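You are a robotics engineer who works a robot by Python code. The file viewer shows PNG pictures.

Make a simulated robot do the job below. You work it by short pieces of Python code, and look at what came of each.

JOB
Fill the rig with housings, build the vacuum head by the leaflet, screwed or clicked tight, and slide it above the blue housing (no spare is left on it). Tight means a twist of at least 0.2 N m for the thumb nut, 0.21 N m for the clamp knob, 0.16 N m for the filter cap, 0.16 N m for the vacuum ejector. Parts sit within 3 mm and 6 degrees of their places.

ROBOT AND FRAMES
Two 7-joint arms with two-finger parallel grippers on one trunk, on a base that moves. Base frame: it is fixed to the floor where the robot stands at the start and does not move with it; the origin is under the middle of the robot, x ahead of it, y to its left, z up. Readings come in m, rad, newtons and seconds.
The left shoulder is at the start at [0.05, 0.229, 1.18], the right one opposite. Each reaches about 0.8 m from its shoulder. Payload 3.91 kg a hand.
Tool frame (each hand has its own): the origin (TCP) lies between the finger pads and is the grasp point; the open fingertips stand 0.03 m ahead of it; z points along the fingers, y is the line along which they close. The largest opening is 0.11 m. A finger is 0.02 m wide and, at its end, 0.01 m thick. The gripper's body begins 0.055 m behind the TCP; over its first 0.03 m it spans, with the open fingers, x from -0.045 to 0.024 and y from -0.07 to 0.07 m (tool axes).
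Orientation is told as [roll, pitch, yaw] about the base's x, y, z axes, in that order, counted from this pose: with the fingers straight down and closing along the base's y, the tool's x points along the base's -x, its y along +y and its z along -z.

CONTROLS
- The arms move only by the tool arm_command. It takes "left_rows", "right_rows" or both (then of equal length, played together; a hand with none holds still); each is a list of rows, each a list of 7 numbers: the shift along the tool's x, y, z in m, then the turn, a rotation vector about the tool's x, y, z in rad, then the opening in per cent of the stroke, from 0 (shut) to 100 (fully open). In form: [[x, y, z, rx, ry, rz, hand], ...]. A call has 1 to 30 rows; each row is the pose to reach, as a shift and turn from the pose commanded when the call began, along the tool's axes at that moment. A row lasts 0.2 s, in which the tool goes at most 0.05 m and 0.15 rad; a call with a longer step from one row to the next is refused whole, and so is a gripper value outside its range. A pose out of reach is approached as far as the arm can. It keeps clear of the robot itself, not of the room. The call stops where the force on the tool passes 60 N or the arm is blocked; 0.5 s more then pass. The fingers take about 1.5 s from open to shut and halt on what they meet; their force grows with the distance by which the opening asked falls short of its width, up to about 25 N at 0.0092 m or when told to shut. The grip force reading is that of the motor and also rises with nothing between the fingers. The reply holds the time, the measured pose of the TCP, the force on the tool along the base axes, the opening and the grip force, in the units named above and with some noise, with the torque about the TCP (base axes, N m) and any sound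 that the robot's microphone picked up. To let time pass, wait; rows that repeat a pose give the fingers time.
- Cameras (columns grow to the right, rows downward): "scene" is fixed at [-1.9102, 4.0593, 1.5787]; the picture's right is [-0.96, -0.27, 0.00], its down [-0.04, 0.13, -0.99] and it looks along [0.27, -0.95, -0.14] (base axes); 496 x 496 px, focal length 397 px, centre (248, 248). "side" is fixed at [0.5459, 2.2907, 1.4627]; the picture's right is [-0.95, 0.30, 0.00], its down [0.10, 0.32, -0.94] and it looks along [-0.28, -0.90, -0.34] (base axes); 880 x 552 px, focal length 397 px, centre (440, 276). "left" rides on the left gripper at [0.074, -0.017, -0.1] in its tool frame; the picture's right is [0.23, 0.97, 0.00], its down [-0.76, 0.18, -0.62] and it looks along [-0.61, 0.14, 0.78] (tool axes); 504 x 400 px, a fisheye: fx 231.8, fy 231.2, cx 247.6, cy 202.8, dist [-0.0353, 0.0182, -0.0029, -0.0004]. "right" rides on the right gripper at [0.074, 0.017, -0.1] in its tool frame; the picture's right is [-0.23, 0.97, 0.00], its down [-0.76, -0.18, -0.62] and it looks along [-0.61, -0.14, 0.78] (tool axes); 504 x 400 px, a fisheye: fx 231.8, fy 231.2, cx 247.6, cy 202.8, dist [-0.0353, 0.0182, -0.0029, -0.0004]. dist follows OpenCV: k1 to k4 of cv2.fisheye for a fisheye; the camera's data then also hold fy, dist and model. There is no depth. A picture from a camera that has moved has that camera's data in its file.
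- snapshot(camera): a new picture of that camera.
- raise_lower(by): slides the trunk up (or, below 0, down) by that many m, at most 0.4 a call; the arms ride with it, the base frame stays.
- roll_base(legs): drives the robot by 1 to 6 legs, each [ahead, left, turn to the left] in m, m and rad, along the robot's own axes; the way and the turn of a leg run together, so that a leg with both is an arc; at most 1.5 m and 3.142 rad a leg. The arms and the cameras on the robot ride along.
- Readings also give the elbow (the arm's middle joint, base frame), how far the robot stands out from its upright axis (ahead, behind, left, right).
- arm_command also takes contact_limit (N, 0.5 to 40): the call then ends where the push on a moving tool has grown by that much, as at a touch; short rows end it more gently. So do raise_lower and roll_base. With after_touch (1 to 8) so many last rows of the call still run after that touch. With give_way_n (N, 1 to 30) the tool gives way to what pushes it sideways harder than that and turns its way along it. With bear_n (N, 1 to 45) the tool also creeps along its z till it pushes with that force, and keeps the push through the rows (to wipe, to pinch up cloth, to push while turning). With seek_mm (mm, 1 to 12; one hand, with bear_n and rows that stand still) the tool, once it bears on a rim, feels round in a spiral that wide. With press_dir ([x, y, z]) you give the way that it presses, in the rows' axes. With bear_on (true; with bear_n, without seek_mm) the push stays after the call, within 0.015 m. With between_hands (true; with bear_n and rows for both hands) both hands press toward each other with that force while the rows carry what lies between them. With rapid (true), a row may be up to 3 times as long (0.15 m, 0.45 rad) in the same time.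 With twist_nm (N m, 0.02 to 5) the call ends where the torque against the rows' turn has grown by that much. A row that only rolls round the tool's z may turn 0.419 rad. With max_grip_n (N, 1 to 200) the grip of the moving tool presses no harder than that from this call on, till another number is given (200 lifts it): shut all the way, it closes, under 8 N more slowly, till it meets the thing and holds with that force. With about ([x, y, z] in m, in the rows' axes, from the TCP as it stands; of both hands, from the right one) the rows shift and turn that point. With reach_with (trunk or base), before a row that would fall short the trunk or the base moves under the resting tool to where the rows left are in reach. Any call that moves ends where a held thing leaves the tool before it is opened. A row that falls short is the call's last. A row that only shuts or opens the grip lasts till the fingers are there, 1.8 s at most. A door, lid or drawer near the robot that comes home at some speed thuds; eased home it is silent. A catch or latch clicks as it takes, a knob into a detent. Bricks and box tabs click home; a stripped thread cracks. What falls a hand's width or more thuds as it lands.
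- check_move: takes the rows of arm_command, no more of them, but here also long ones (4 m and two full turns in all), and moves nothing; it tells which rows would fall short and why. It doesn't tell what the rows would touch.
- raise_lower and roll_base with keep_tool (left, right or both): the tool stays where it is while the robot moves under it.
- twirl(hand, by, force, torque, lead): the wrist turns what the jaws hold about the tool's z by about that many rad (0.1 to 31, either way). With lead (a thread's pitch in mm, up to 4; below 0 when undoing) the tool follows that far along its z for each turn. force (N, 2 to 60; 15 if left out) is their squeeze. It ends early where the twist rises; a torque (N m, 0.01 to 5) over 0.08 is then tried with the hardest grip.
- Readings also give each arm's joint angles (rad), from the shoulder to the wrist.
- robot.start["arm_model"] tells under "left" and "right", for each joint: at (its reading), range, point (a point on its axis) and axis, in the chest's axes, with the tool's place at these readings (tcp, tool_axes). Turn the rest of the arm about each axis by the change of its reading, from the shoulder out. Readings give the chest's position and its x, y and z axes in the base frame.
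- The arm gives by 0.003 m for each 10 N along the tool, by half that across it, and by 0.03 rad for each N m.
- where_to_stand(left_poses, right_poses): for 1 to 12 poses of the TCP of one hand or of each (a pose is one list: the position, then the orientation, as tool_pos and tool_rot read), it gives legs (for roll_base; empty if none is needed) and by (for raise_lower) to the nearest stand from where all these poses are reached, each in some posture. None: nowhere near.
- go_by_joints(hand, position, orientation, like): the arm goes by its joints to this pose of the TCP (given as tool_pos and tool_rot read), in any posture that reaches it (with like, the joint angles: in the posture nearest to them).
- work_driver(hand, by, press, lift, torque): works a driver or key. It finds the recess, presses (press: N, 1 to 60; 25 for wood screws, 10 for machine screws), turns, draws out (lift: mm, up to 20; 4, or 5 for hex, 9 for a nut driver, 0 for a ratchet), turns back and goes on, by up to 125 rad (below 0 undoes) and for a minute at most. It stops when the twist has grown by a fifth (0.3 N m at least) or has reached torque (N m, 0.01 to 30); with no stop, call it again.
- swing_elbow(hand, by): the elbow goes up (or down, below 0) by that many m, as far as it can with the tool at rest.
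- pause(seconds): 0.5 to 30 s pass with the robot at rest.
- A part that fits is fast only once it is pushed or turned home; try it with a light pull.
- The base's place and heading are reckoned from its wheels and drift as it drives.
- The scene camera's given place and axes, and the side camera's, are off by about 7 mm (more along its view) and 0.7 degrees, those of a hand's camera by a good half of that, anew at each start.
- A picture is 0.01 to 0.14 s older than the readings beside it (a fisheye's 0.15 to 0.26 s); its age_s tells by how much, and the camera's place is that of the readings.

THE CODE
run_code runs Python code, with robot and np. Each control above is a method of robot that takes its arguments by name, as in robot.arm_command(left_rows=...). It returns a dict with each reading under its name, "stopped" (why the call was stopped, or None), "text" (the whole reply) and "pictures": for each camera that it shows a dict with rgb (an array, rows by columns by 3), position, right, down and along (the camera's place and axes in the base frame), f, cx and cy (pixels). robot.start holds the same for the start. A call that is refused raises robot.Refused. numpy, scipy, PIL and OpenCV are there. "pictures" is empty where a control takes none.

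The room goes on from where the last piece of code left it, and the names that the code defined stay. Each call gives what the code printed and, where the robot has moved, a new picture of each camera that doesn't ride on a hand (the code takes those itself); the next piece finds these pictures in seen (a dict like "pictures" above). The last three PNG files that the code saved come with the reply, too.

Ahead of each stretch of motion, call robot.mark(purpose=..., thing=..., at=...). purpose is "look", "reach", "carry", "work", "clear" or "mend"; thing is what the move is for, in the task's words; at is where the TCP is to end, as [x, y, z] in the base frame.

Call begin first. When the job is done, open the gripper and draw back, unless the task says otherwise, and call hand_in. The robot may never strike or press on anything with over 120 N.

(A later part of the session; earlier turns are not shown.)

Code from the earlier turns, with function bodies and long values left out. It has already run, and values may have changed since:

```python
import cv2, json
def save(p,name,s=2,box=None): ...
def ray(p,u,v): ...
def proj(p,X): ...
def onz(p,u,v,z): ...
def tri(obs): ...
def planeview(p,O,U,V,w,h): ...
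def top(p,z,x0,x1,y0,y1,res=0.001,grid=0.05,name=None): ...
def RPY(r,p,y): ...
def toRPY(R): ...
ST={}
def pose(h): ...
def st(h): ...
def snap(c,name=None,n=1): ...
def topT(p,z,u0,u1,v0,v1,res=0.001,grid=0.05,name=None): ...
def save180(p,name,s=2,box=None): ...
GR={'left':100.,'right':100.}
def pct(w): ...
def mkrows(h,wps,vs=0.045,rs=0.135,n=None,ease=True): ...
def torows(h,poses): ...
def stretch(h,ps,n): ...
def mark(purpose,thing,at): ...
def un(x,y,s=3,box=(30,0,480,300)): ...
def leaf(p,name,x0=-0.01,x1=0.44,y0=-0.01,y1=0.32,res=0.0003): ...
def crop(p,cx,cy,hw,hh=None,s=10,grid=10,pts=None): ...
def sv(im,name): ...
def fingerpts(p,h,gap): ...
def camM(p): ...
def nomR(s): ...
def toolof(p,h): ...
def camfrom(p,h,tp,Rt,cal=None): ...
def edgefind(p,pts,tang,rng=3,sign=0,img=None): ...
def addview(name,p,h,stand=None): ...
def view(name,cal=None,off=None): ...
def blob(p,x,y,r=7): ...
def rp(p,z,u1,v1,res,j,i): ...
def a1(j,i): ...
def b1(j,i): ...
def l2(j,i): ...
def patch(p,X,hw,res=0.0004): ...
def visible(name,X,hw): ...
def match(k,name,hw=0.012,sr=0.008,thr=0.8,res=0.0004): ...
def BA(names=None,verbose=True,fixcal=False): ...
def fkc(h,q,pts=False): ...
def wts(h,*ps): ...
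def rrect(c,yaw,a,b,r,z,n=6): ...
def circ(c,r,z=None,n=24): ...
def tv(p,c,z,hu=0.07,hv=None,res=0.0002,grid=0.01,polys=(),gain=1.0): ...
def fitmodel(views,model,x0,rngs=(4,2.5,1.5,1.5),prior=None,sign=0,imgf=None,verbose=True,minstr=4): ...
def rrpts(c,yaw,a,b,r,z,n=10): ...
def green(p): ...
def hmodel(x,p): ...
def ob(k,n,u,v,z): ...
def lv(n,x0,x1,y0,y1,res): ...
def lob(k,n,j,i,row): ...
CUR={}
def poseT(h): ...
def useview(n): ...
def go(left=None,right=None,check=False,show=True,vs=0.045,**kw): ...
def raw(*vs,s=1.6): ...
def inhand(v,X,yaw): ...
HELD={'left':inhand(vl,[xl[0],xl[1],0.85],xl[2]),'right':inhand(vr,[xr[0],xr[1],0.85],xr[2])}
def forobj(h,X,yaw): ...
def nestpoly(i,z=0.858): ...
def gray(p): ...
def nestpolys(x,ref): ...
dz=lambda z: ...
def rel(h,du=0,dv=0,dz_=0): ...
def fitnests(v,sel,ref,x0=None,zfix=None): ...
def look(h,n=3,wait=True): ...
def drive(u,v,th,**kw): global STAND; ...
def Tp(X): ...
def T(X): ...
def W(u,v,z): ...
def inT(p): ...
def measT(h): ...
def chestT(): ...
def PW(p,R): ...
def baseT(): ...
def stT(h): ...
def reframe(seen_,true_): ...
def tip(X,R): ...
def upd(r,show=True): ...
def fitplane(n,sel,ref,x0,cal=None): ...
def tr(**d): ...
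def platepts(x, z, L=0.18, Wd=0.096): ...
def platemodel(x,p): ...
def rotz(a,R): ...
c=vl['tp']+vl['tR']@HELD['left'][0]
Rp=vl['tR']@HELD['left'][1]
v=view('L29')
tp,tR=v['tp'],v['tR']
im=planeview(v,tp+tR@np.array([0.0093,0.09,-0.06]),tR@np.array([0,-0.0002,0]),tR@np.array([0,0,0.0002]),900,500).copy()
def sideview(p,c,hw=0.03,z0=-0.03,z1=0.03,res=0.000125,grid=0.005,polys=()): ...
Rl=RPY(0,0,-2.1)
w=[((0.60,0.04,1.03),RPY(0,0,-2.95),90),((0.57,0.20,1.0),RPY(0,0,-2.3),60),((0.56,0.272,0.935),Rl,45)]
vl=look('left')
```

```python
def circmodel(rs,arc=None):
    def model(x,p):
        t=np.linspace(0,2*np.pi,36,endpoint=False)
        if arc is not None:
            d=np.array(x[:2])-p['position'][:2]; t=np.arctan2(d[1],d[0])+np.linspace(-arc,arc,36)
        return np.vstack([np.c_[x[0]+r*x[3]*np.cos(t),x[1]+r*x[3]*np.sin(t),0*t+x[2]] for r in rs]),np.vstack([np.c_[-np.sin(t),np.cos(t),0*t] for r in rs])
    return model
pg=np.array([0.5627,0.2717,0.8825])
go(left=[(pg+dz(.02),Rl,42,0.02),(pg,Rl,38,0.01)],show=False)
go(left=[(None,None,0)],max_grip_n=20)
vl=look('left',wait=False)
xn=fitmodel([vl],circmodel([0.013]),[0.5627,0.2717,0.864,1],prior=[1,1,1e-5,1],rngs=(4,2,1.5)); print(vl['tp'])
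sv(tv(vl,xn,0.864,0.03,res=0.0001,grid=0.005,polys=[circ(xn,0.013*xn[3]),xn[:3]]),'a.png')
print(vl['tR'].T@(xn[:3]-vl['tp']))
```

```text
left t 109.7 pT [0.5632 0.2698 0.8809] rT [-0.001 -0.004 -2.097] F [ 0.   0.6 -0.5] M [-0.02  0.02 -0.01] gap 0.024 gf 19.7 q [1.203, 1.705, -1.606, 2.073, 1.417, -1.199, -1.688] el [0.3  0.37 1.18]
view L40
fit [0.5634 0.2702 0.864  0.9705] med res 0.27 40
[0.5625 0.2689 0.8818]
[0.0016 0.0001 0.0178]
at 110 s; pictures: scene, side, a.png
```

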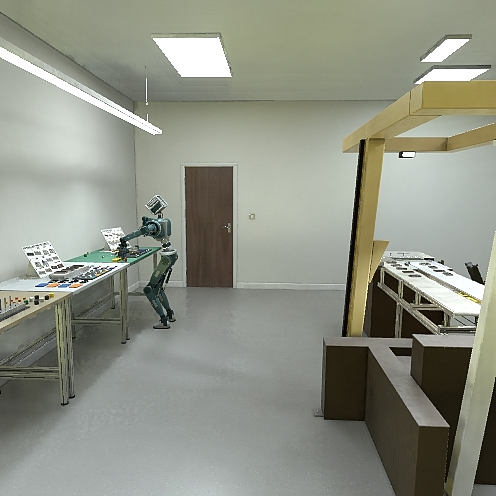

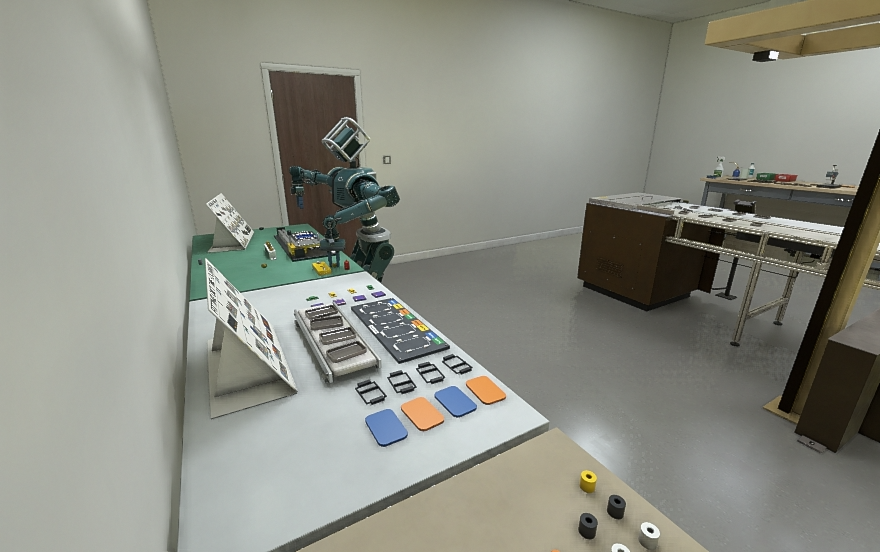

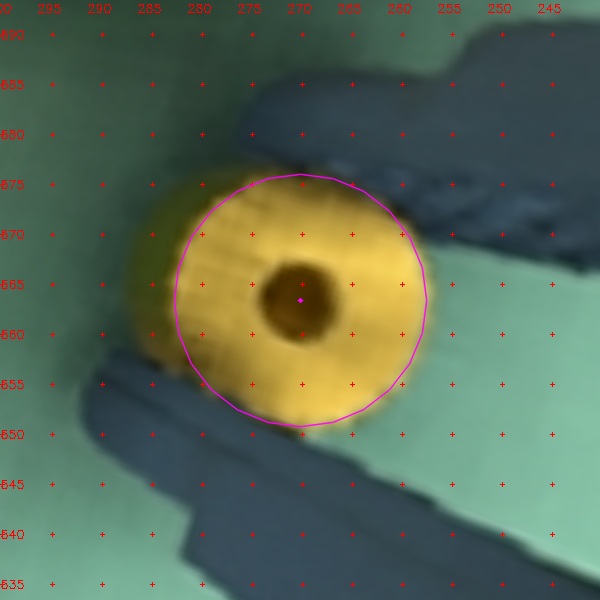

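```python
OFF={'left':vl['tR'].T@(np.array([xn[0],xn[1],0.8495])-vl['tp'])}; print(OFF)   # bottom centre of the held part, tool frame
def tcpfor(h,X,R): return np.array(X,float)-R@OFF[h]
STUD={'R':np.array([0.6792,-0.0265,0.931]),'L':np.array([0.6788,0.0356,0.931])}
Rl=RPY(0,0,-1.42); pl=tcpfor('left',STUD['R']+dz(0.027),Rl)
w=[(rel('left',0,0,0.05),None,0),((0.60,0.17,1.01),RPY(0,0,-1.8),0),((0.645,0.02,1.04),Rl,0),(pl+dz(0.045),Rl,0),(pl,Rl,0,0.015)]
mark('carry','thumb nut',pl-dz(0.03))
go(left=w)
vl=look('left')
sv(raw(vl,s=2),'b.png')
sv(tv(vl,(0.679,0.005),0.931,0.04,0.07,res=0.00011,grid=0.005),'a.png'); print(vl['tp']+vl['tR']@OFF['left'],vl['position'])
```

```text
{'left': array([0.0017, 0.0001, 0.0323])}
left t 113.0 pT [ 0.681  -0.0277  0.9886] rT [ 0.007  0.004 -1.415] F [ 0.4  0.5 -0.3] M [0.   0.   0.02] gap 0.024 gf 19.8 q [1.484, 0.749, -1.471, 1.96, 1.522, -1.635, -0.195] el [0.56 0.25 1.16]
view L41
[ 0.6822 -0.0262  0.9563] [0.6545 0.0409 1.0904]
at 113 s; pictures: scene, side, b.png, a.png
```

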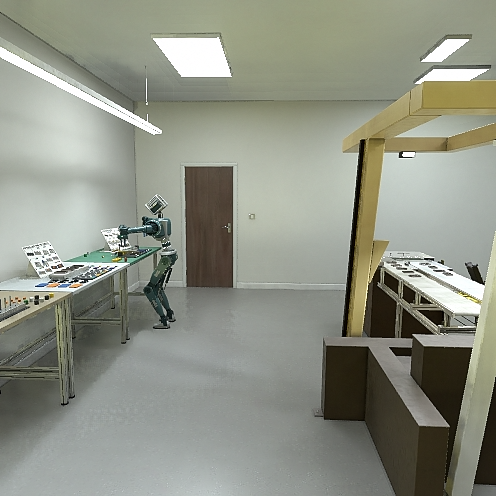

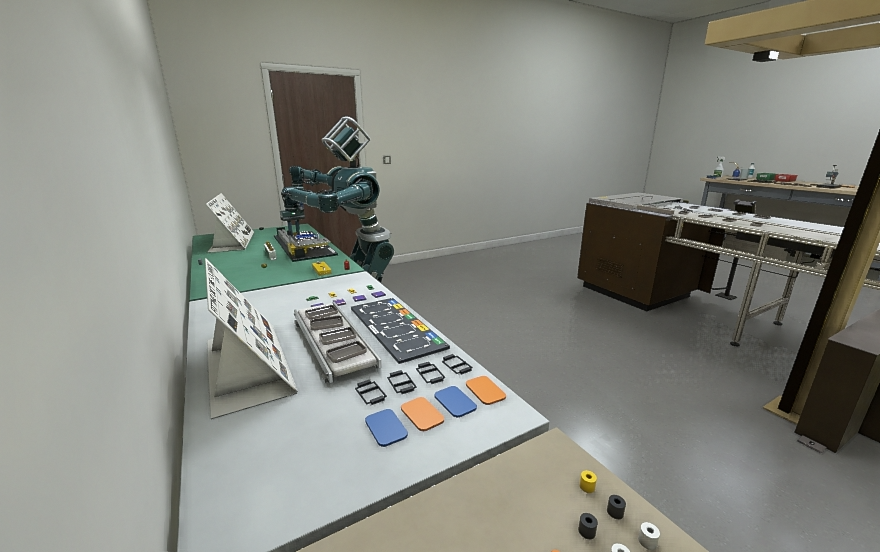

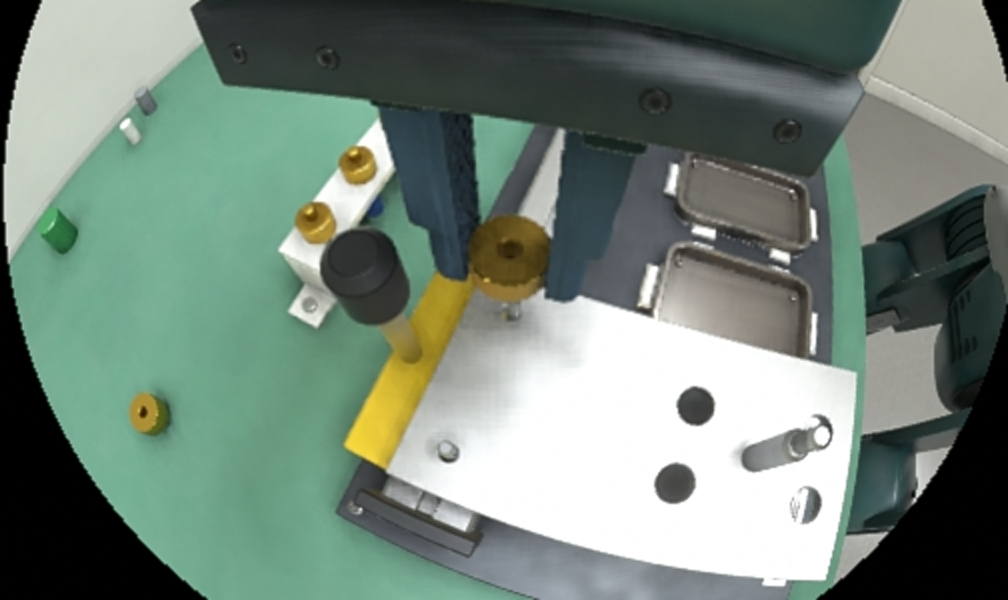

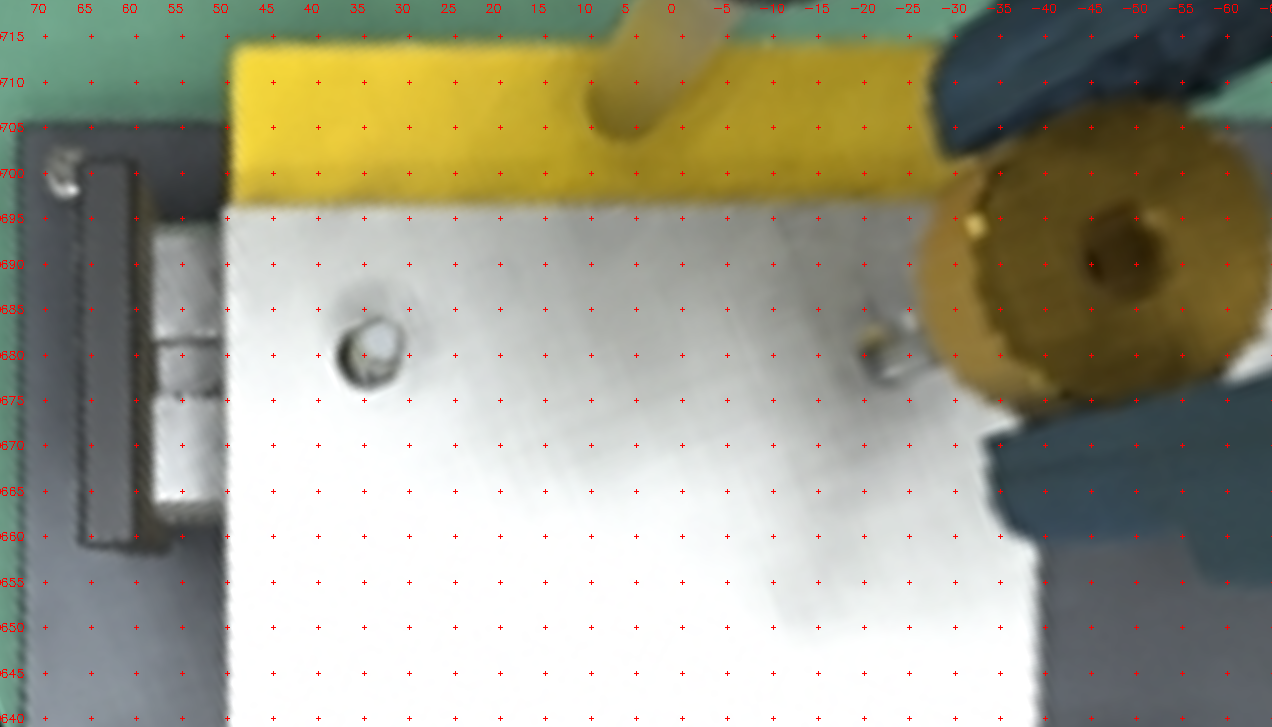

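```python
Rl=RPY(0,0,-1.42)
go(left=[(tcpfor('left',[0.682,-0.0285,0.935],Rl),Rl,0,0.008)])
vl=look('left')
sv(tv(vl,(0.679,0.005),0.931,0.04,0.07,res=0.00011,grid=0.005),'a.png'); print(vl['tp']+vl['tR']@OFF['left'],vl['position'])
```

```text
left t 114.4 pT [ 0.6801 -0.0284  0.9668] rT [-0.004  0.001 -1.422] F [ 0.1 -0.3 -0.7] M [ 0.02 -0.02 -0.04] gap 0.024 gf 19.6 q [1.442, 0.744, -1.491, 1.953, 1.484, -1.6, -0.208] el [0.56 0.25 1.15]
view L42
[ 0.6806 -0.0283  0.9356] [0.6546 0.0403 1.0693]
at 115 s; pictures: scene, side, a.png
```

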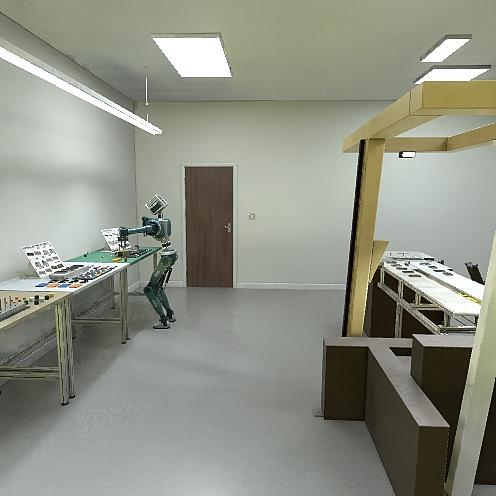

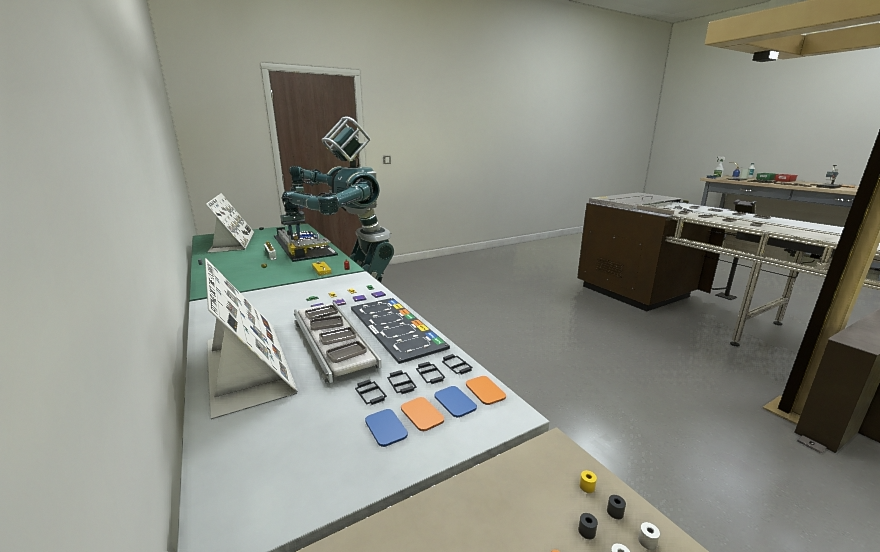

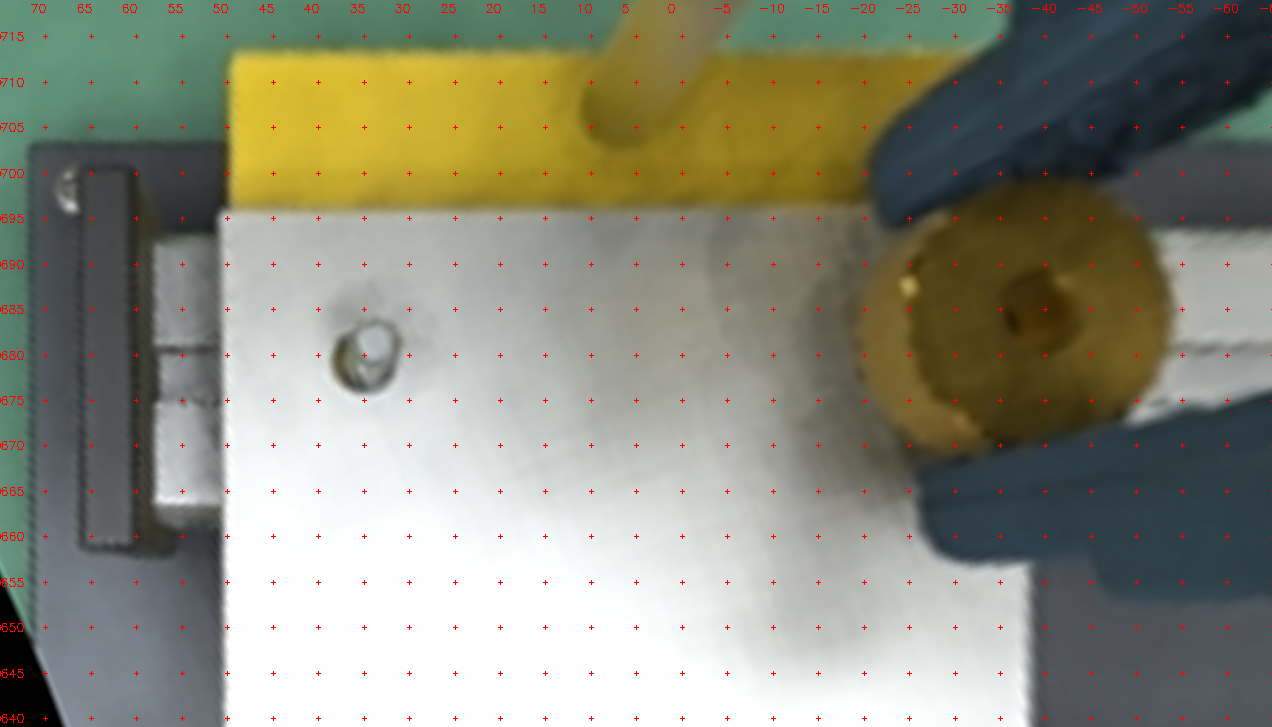

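```python
mark('work','thumb nut',(0.681,-0.028,0.951))
go(left=[(rel('left',0.0009,0.0002,-0.002),None,0),(rel('left',0.0009,0.0002,-0.018),None,0,0.002)],contact_limit=4)
vl=look('left',wait=False)
sv(tv(vl,(0.679,0.005),0.931,0.04,0.07,res=0.00011,grid=0.005),'a.png'); print(vl['tp']+vl['tR']@OFF['left'])
```

```text
STOPPED: stopped in row 7 (left hand): the force on the tool changed by as much as was asked; the commanded pose now lies on the row's line, as far along as the tool got
left t 116.8 pT [ 0.6814 -0.0288  0.9579] rT [-0.006 -0.003 -1.425] F [-0.2 -0.6  0.2] M [ 0.01 -0.   -0.01] gap 0.024 gf 20.2 q [1.422, 0.745, -1.497, 1.948, 1.464, -1.583, -0.213] el [0.56 0.25 1.15]
view L43
[ 0.6821 -0.0262  0.9263]
at 117 s; pictures: scene, side, a.png
```

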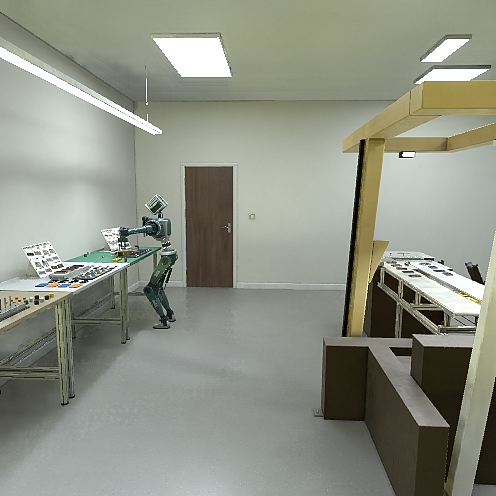

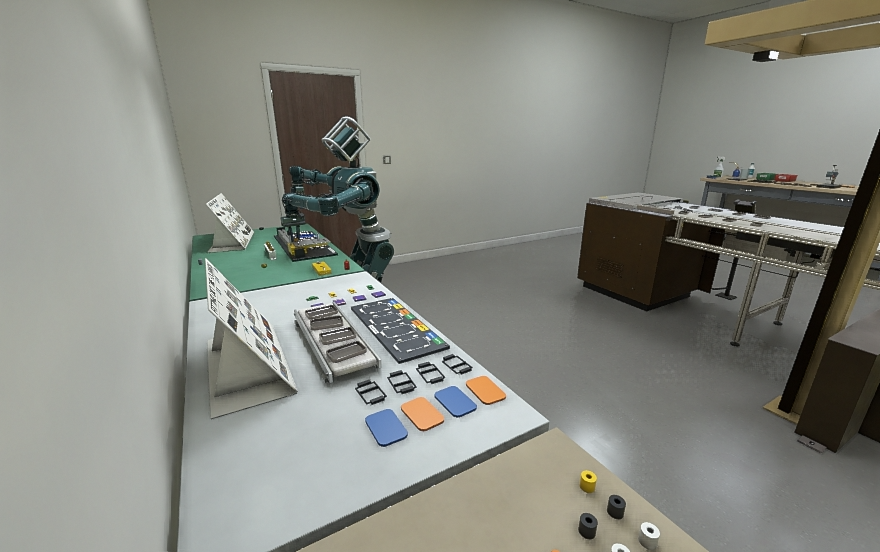

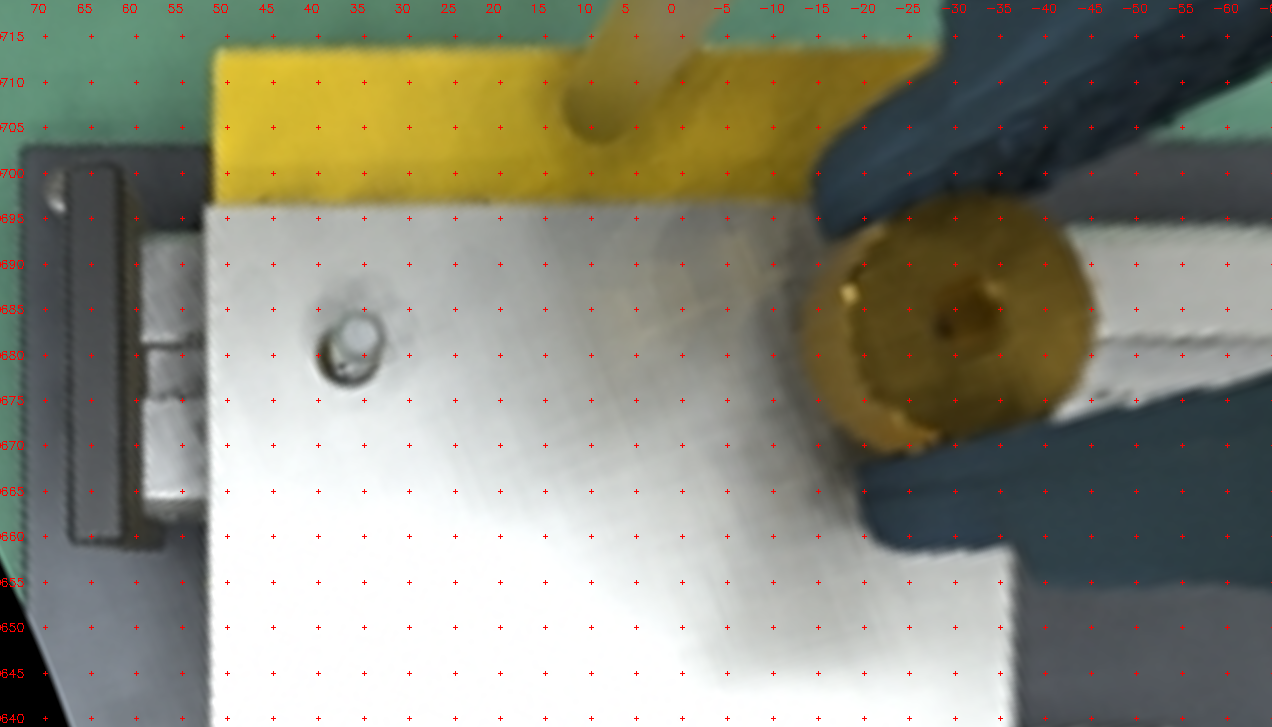

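```python
def turn(h,ang,about=None,step=0.14,grip=None,dzs=0,**kw):
    n=int(np.ceil(abs(ang)/step)); g=GR[h] if grip is None else grip
    rows=[[0,0,dzs*i/n,0,0,ang*i/n,g] for i in range(1,n+1)]
    if about is not None: kw['about']=[float(a) for a in about]
    r=upd(robot.arm_command(**{h+'_rows':rows},**kw)); CUR.pop(h,None); GR[h]=g; stT(h); return r
turn('left',1.8,about=[0.002,0,0],bear_n=3,twist_nm=0.15)
vl=look('left')
sv(np.hstack([tv(vl,(0.679,-0.01),0.937,0.04,0.06,res=0.00011,grid=0.005)]),'a.png'); print(vl['tp']+vl['tR']@OFF['left'])
sv(raw(vl,s=2),'b.png')
```

```text
left t 119.8 pT [ 0.678  -0.0273  0.9569] rT [ 0.    -0.002  3.058] F [-3.  -0.3  2.1] M [0.02 0.16 0.01] gap 0.024 gf 19.6 q [1.429, 0.754, -1.508, 1.96, 1.464, -1.58, -2.009] el [0.56 0.25 1.15]
view L44
[ 0.68   -0.0266  0.9246]
at 120 s; pictures: scene, side, a.png, b.png
```

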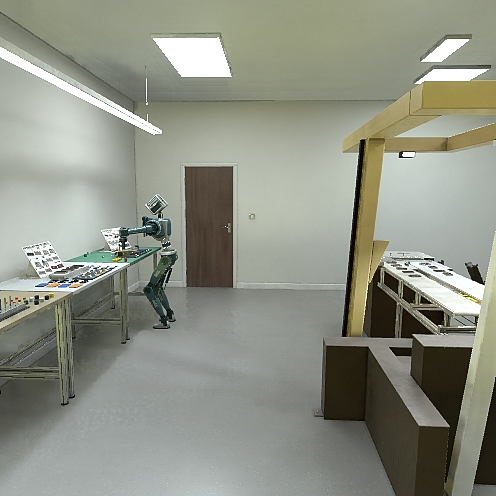

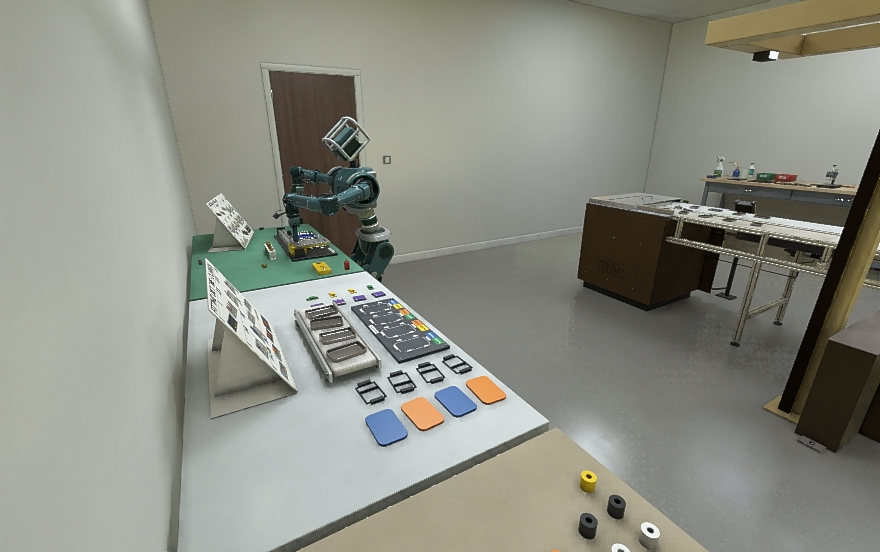

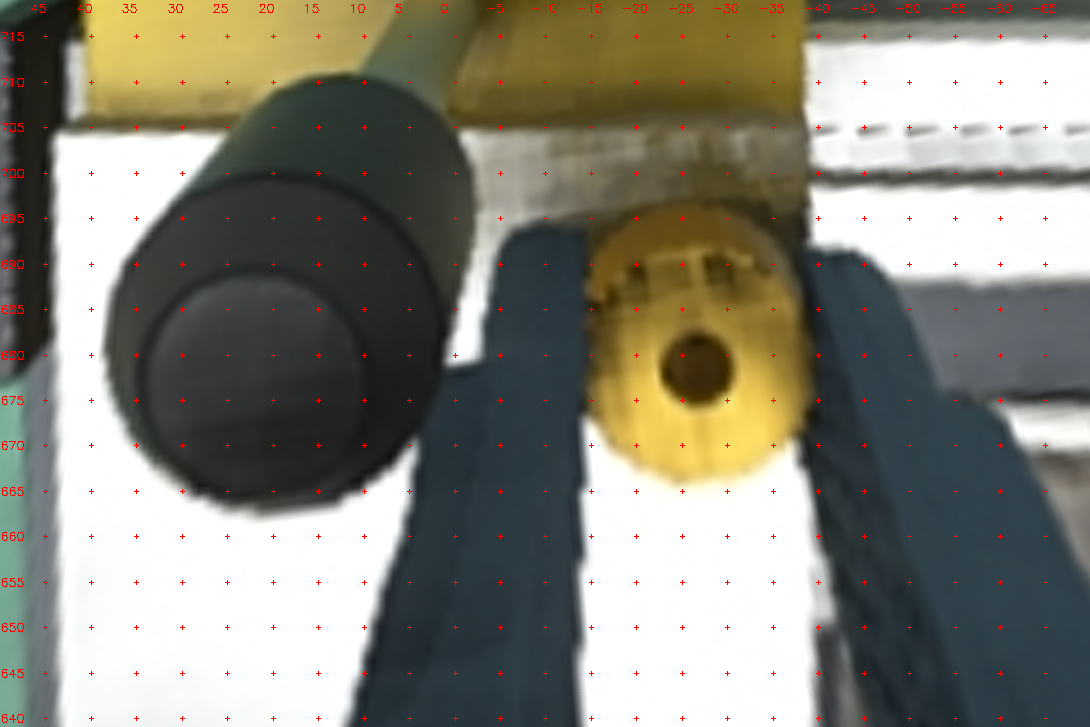

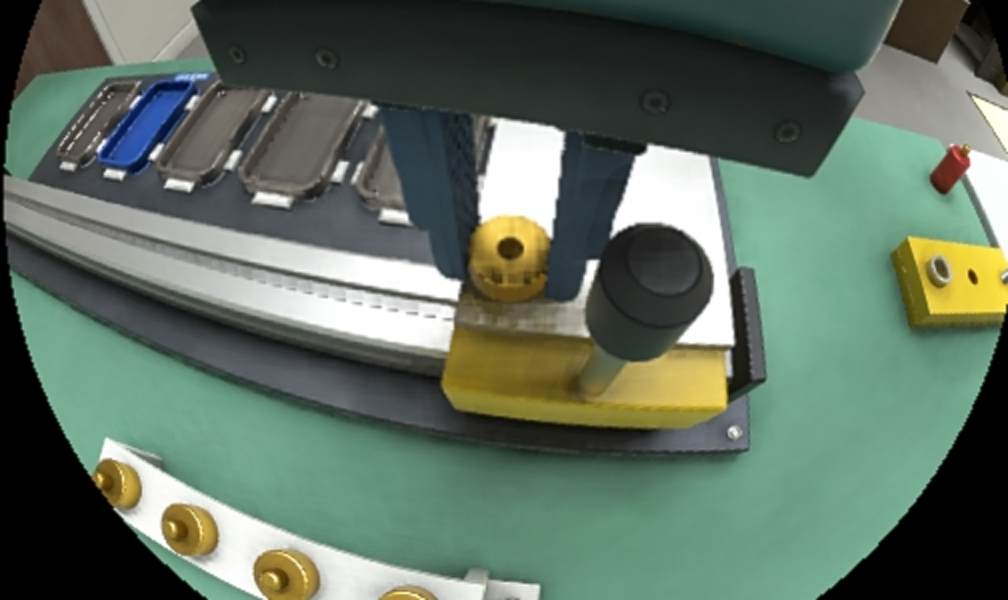

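```python
def nutfit(v,c,z): return fitmodel([v],circmodel([0.004]),[c[0],c[1],z,1],prior=[1,1,1e-5,.05],rngs=(3,2,1.5),imgf=gray,sign=-1)
def holefit(v,c,z,r=0.004,sg=-1): return fitmodel([v],circmodel([r]),[c[0],c[1],z,1],prior=[1,1,1e-5,.05],rngs=(3,2,1.5),imgf=gray,sign=sg)
go(left=[(None,None,31)],show=False)
p,R=poseT('left'); c=p+R@np.array([0.0022,0,0])
go(left=[(c,RPY(0,0,-1.42),31)])
r=upd(robot.twirl(hand='left',by=1.8,force=15,torque=0.25,lead=2)); CUR.pop('left',None); stT('left')
vl=look('left')
sv(np.hstack([tv(vl,(0.679,-0.01),0.937,0.04,0.06,res=0.00011,grid=0.005)]),'a.png'); print(vl['tp'])
```

```text
left t 124.0 pT [ 0.681  -0.0268  0.9571] rT [ 0.002 -0.002 -1.414] F [ 0.4 -0.4 -0.4] M [-0.02  0.   -0.01] gap 0.0341 gf 0.1 q [1.381, 0.747, -1.449, 1.955, 1.436, -1.613, -0.206] el [0.55 0.24 1.14]
fingers rolled: 1.798 | strokes: 2
left t 130.8 pT [ 0.681  -0.0261  0.9564] rT [ 0.002 -0.003  3.066] F [0.2 1.2 0.1] M [-0.01  0.02  0.01] gap 0.0384 gf 0.0 q [1.265, 0.735, -1.321, 1.951, 1.379, -1.693, -2.025] el [0.55 0.24 1.11]
view L45
[ 0.6801 -0.0251  0.9566]
at 131 s; pictures: scene, side, a.png
```

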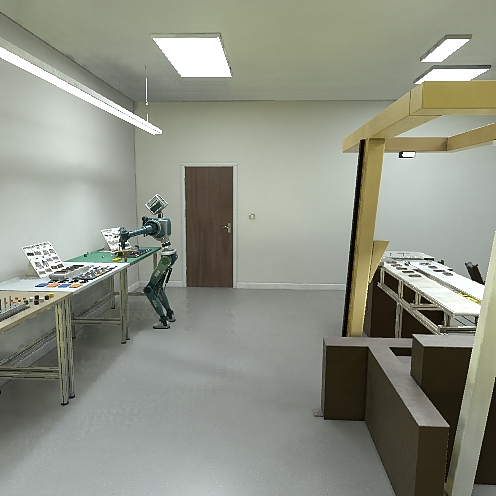

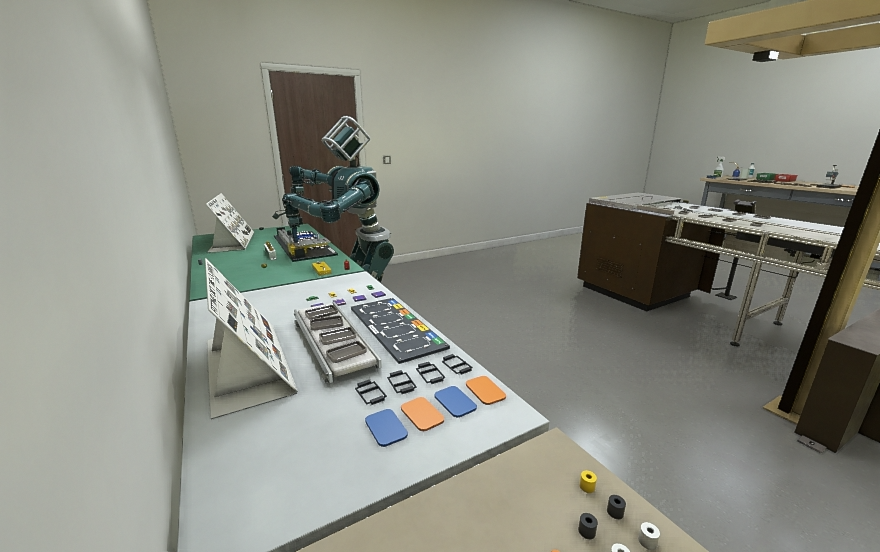

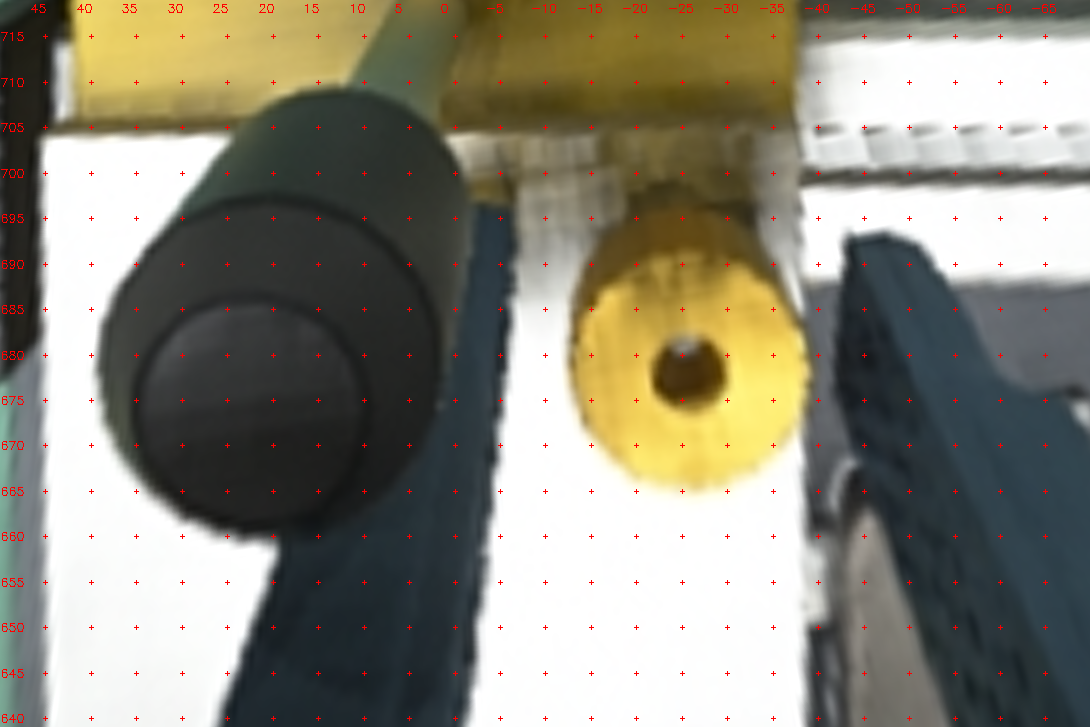

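```python
GR['left']=pct(0.0384)
def back(h,ang,g,shift=(0,0,0)):
    n=int(np.ceil(abs(ang)/0.4)); rows=[]
    if abs(GR[h]-g)>0.5: rows.append([0,0,0,0,0,0,g])
    if np.linalg.norm(shift)>0: rows.append([*map(float,shift),0,0,0,g])
    rows+=[[*map(float,shift),0,0,-ang*i/n,g] for i in range(1,n+1)]
    r=upd(robot.arm_command(**{h+'_rows':rows})); GR[h]=g; CUR.pop(h,None)
def stroke(h,ang,force=15,step=0.2,tw=0.12,lead=0.0,show=True):
    upd(robot.arm_command(**{h+'_rows':[[0,0,0,0,0,0,0]]},max_grip_n=force)); GR[h]=0
    f0=T(ST[h+'_ft_force']); y0=toRPY(measT(h)[1])[2]
    n=int(np.ceil(abs(ang)/step)); rows=[[0,0,lead*ang/2/np.pi*i/n,0,0,ang*i/n,0] for i in range(1,n+1)]
    r=upd(robot.arm_command(**{h+'_rows':rows},twist_nm=tw)); CUR.pop(h,None)
    p,R=measT(h); d=(y0-toRPY(R)[2])%(2*np.pi)
    if show: print('stroke t',ST['t'],'turned %.2f'%d,'p',p,'F0',f0.round(1),'F',T(ST[h+'_ft_force']).round(1),'Mz',ST[h+'_moment'][2],'gap',ST[h+'_finger_gap'],'elz',ST[h+'_elbow'][2])
    return r,d
for i in range(3):
    back('left',1.8,31)
    r,d=stroke('left',1.8,lead=0.0015)
    if r['stopped']: break
vl=look('left')
sv(np.hstack([tv(vl,(0.679,-0.01),0.937,0.04,0.06,res=0.00011,grid=0.005)]),'a.png'); print(vl['tp'])
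```

```text
stroke t 136.1 turned 1.80 p [ 0.6804 -0.0273  0.9555] F0 [-3.2 -0.6 -0.1] F [-0.5 -2.6  0.1] Mz 0.03 gap 0.0247 elz 1.112
stroke t 141.1 turned 1.80 p [ 0.6821 -0.0264  0.9552] F0 [0.5 1.  0.6] F [ 2.5 -0.6 -0.2] Mz 0.02 gap 0.025 elz 1.1096
stroke t 146.0 turned 1.81 p [ 0.6824 -0.0274  0.9556] F0 [-0.5  0.4  0. ] F [ 4.4 -0.5  0.7] Mz 0.02 gap 0.0255 elz 1.111
view L46
[ 0.6818 -0.0269  0.9544]
at 147 s; pictures: scene, side, a.png
```

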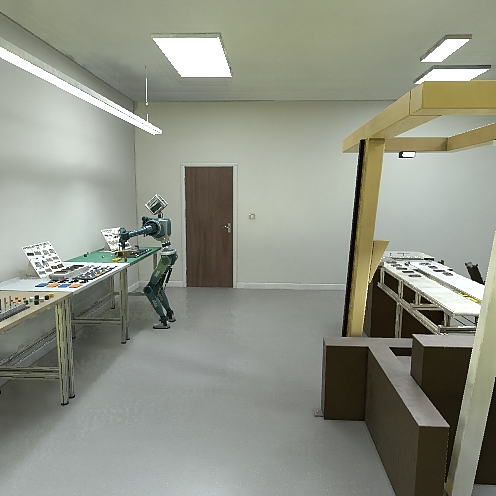

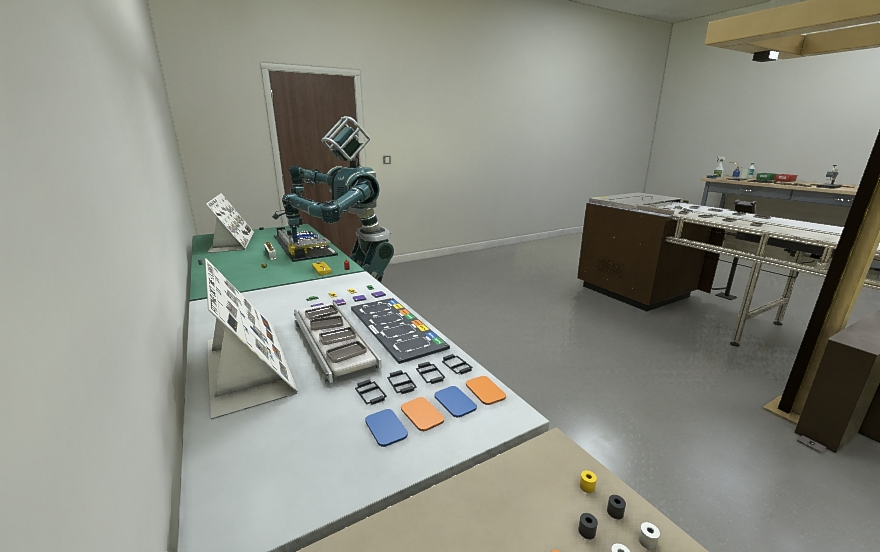

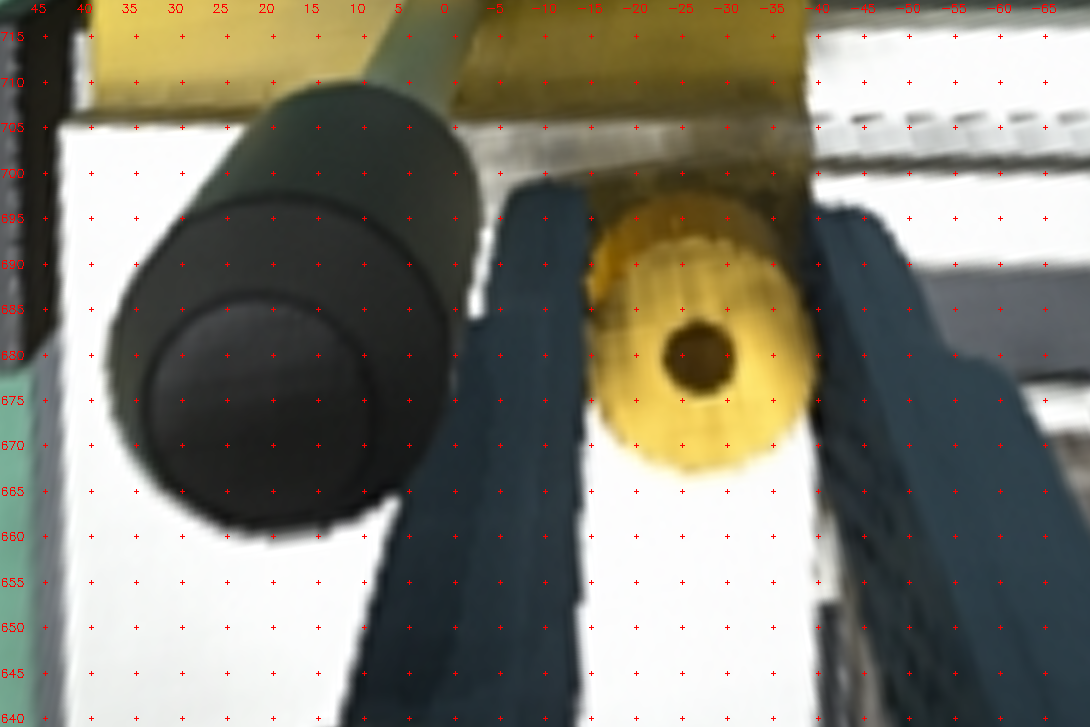

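```python
first=True
for i in range(6):
    back('left',1.9 if first else 2.0,30,shift=(0,0,-0.0002)); first=False
    r,d=stroke('left',2.0,lead=0.0015)
    if r['stopped']: break
vl=look('left')
sv(np.hstack([tv(vl,(0.679,-0.01),0.937,0.04,0.06,res=0.00011,grid=0.005)]),'a.png'); print(vl['tp'])
```

```text
stroke t 152.1 turned 2.00 p [ 0.6813 -0.0262  0.9551] F0 [-0.2  0.9 -0.2] F [ 2.8  0.3 -1. ] Mz 0.03 gap 0.0255 elz 1.1189
stroke t 157.6 turned 2.00 p [ 0.6815 -0.0257  0.9534] F0 [-1.2  0.2 -1.6] F [ 0.3 -1.9  0.2] Mz 0.0 gap 0.0249 elz 1.113
stroke t 163.0 turned 2.00 p [ 0.681  -0.0264  0.9536] F0 [ 0.2 -0.   0.3] F [ 0.2 -1.4 -0.5] Mz 0.01 gap 0.0243 elz 1.1105
stroke t 168.4 turned 2.00 p [ 0.6814 -0.0264  0.9536] F0 [ 0.7 -0.5  0.5] F [-0.1  0.4  3.6] Mz 0.0 gap 0.0246 elz 1.1162
stroke t 173.8 turned 2.00 p [ 0.6828 -0.0274  0.9533] F0 [-0.4  0.5 -0.6] F [-0.2 -0.4 -1.2] Mz 0.02 gap 0.0242 elz 1.1181
stroke t 179.2 turned 2.00 p [ 0.6806 -0.0269  0.9533] F0 [-0.2 -0.8 -0.9] F [ 3.  -2.6  1.2] Mz -0.01 gap 0.0242 elz 1.1113
view L47
[ 0.6808 -0.0259  0.9531]
at 180 s; pictures: scene, side, a.png
```

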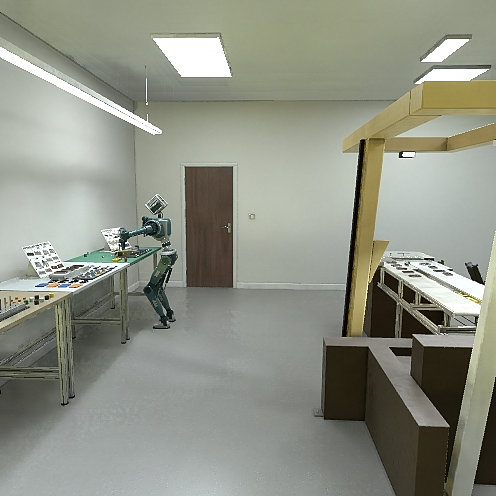

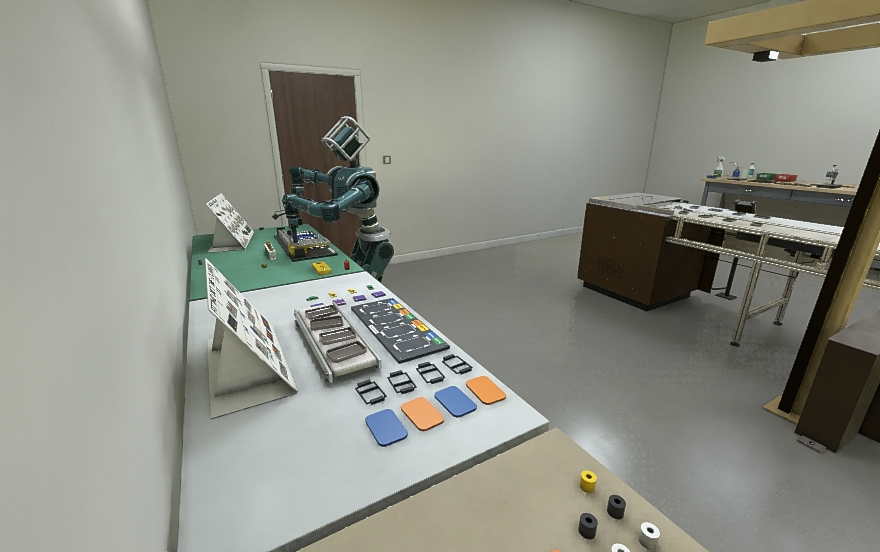

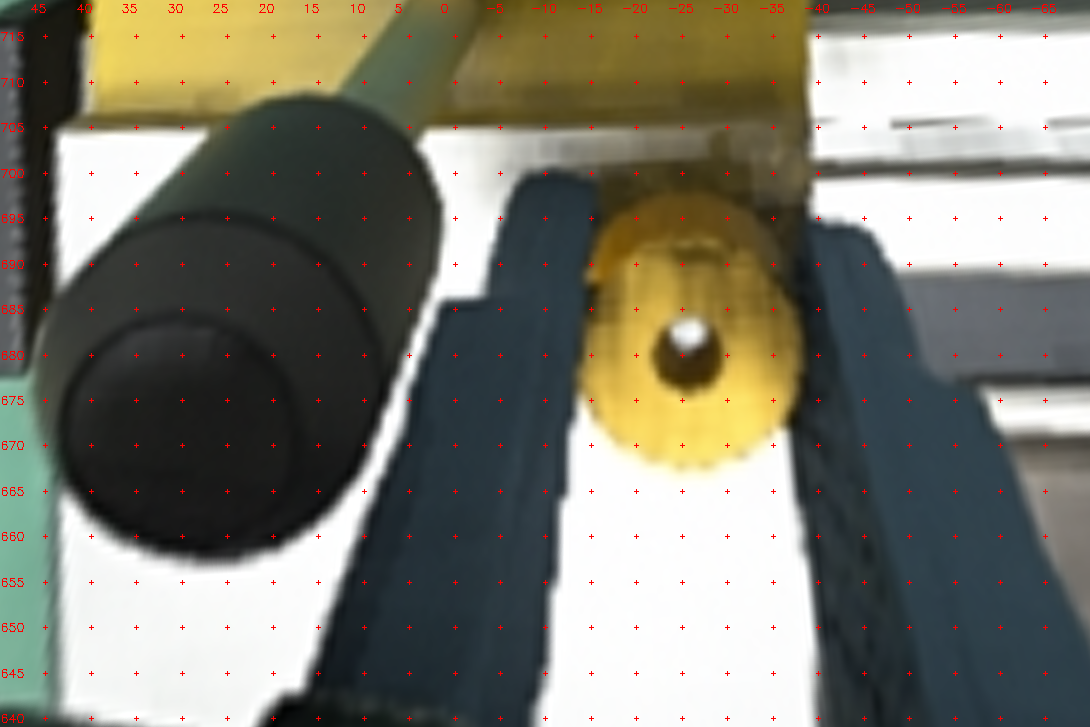

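```python
for i in range(8):
    back('left',2.0,30,shift=(0,0,-0.0003))
    r,d=stroke('left',2.0,lead=0.0012)
    if r['stopped']: break
vl=look('left')
sv(np.hstack([tv(vl,(0.679,-0.01),0.937,0.04,0.06,res=0.00011,grid=0.005)]),'a.png'); print(vl['tp']); stT('left')
```

```text
stroke t 185.4 turned 2.01 p [ 0.6797 -0.0266  0.9525] F0 [-0.2  1.1  0. ] F [ 3.4 -1.9 -0.3] Mz 0.06 gap 0.0242 elz 1.116
stroke t 191.4 turned 2.00 p [ 0.6811 -0.0276  0.9524] F0 [ 0.3 -0.9 -0.3] F [ 0.3 -0.3  1. ] Mz 0.03 gap 0.0242 elz 1.1114
STOPPED: stopped in row 6 (left hand): the torque grew by the amount asked; the commanded pose is now the measured one
stroke t 196.1 turned 0.85 p [ 0.6812 -0.027   0.9526] F0 [-0.5  0.7 -0.6] F [-0.4  0.1  0.8] Mz -0.08 gap 0.0243 elz 1.0985
view L48
[ 0.6811 -0.0258  0.9536]
left t 196.6 pT [ 0.6812 -0.027   0.9526] rT [ 0.001 -0.005 -2.162] F [ 0.3  0.1 -0.8] M [-0.11 -0.11 -0.1 ] gap 0.0243 gf 13.6 q [1.203, 0.723, -1.248, 1.95, 1.346, -1.735, -0.984] el [0.55 0.24 1.1 ]
at 197 s; pictures: scene, side, a.png
```

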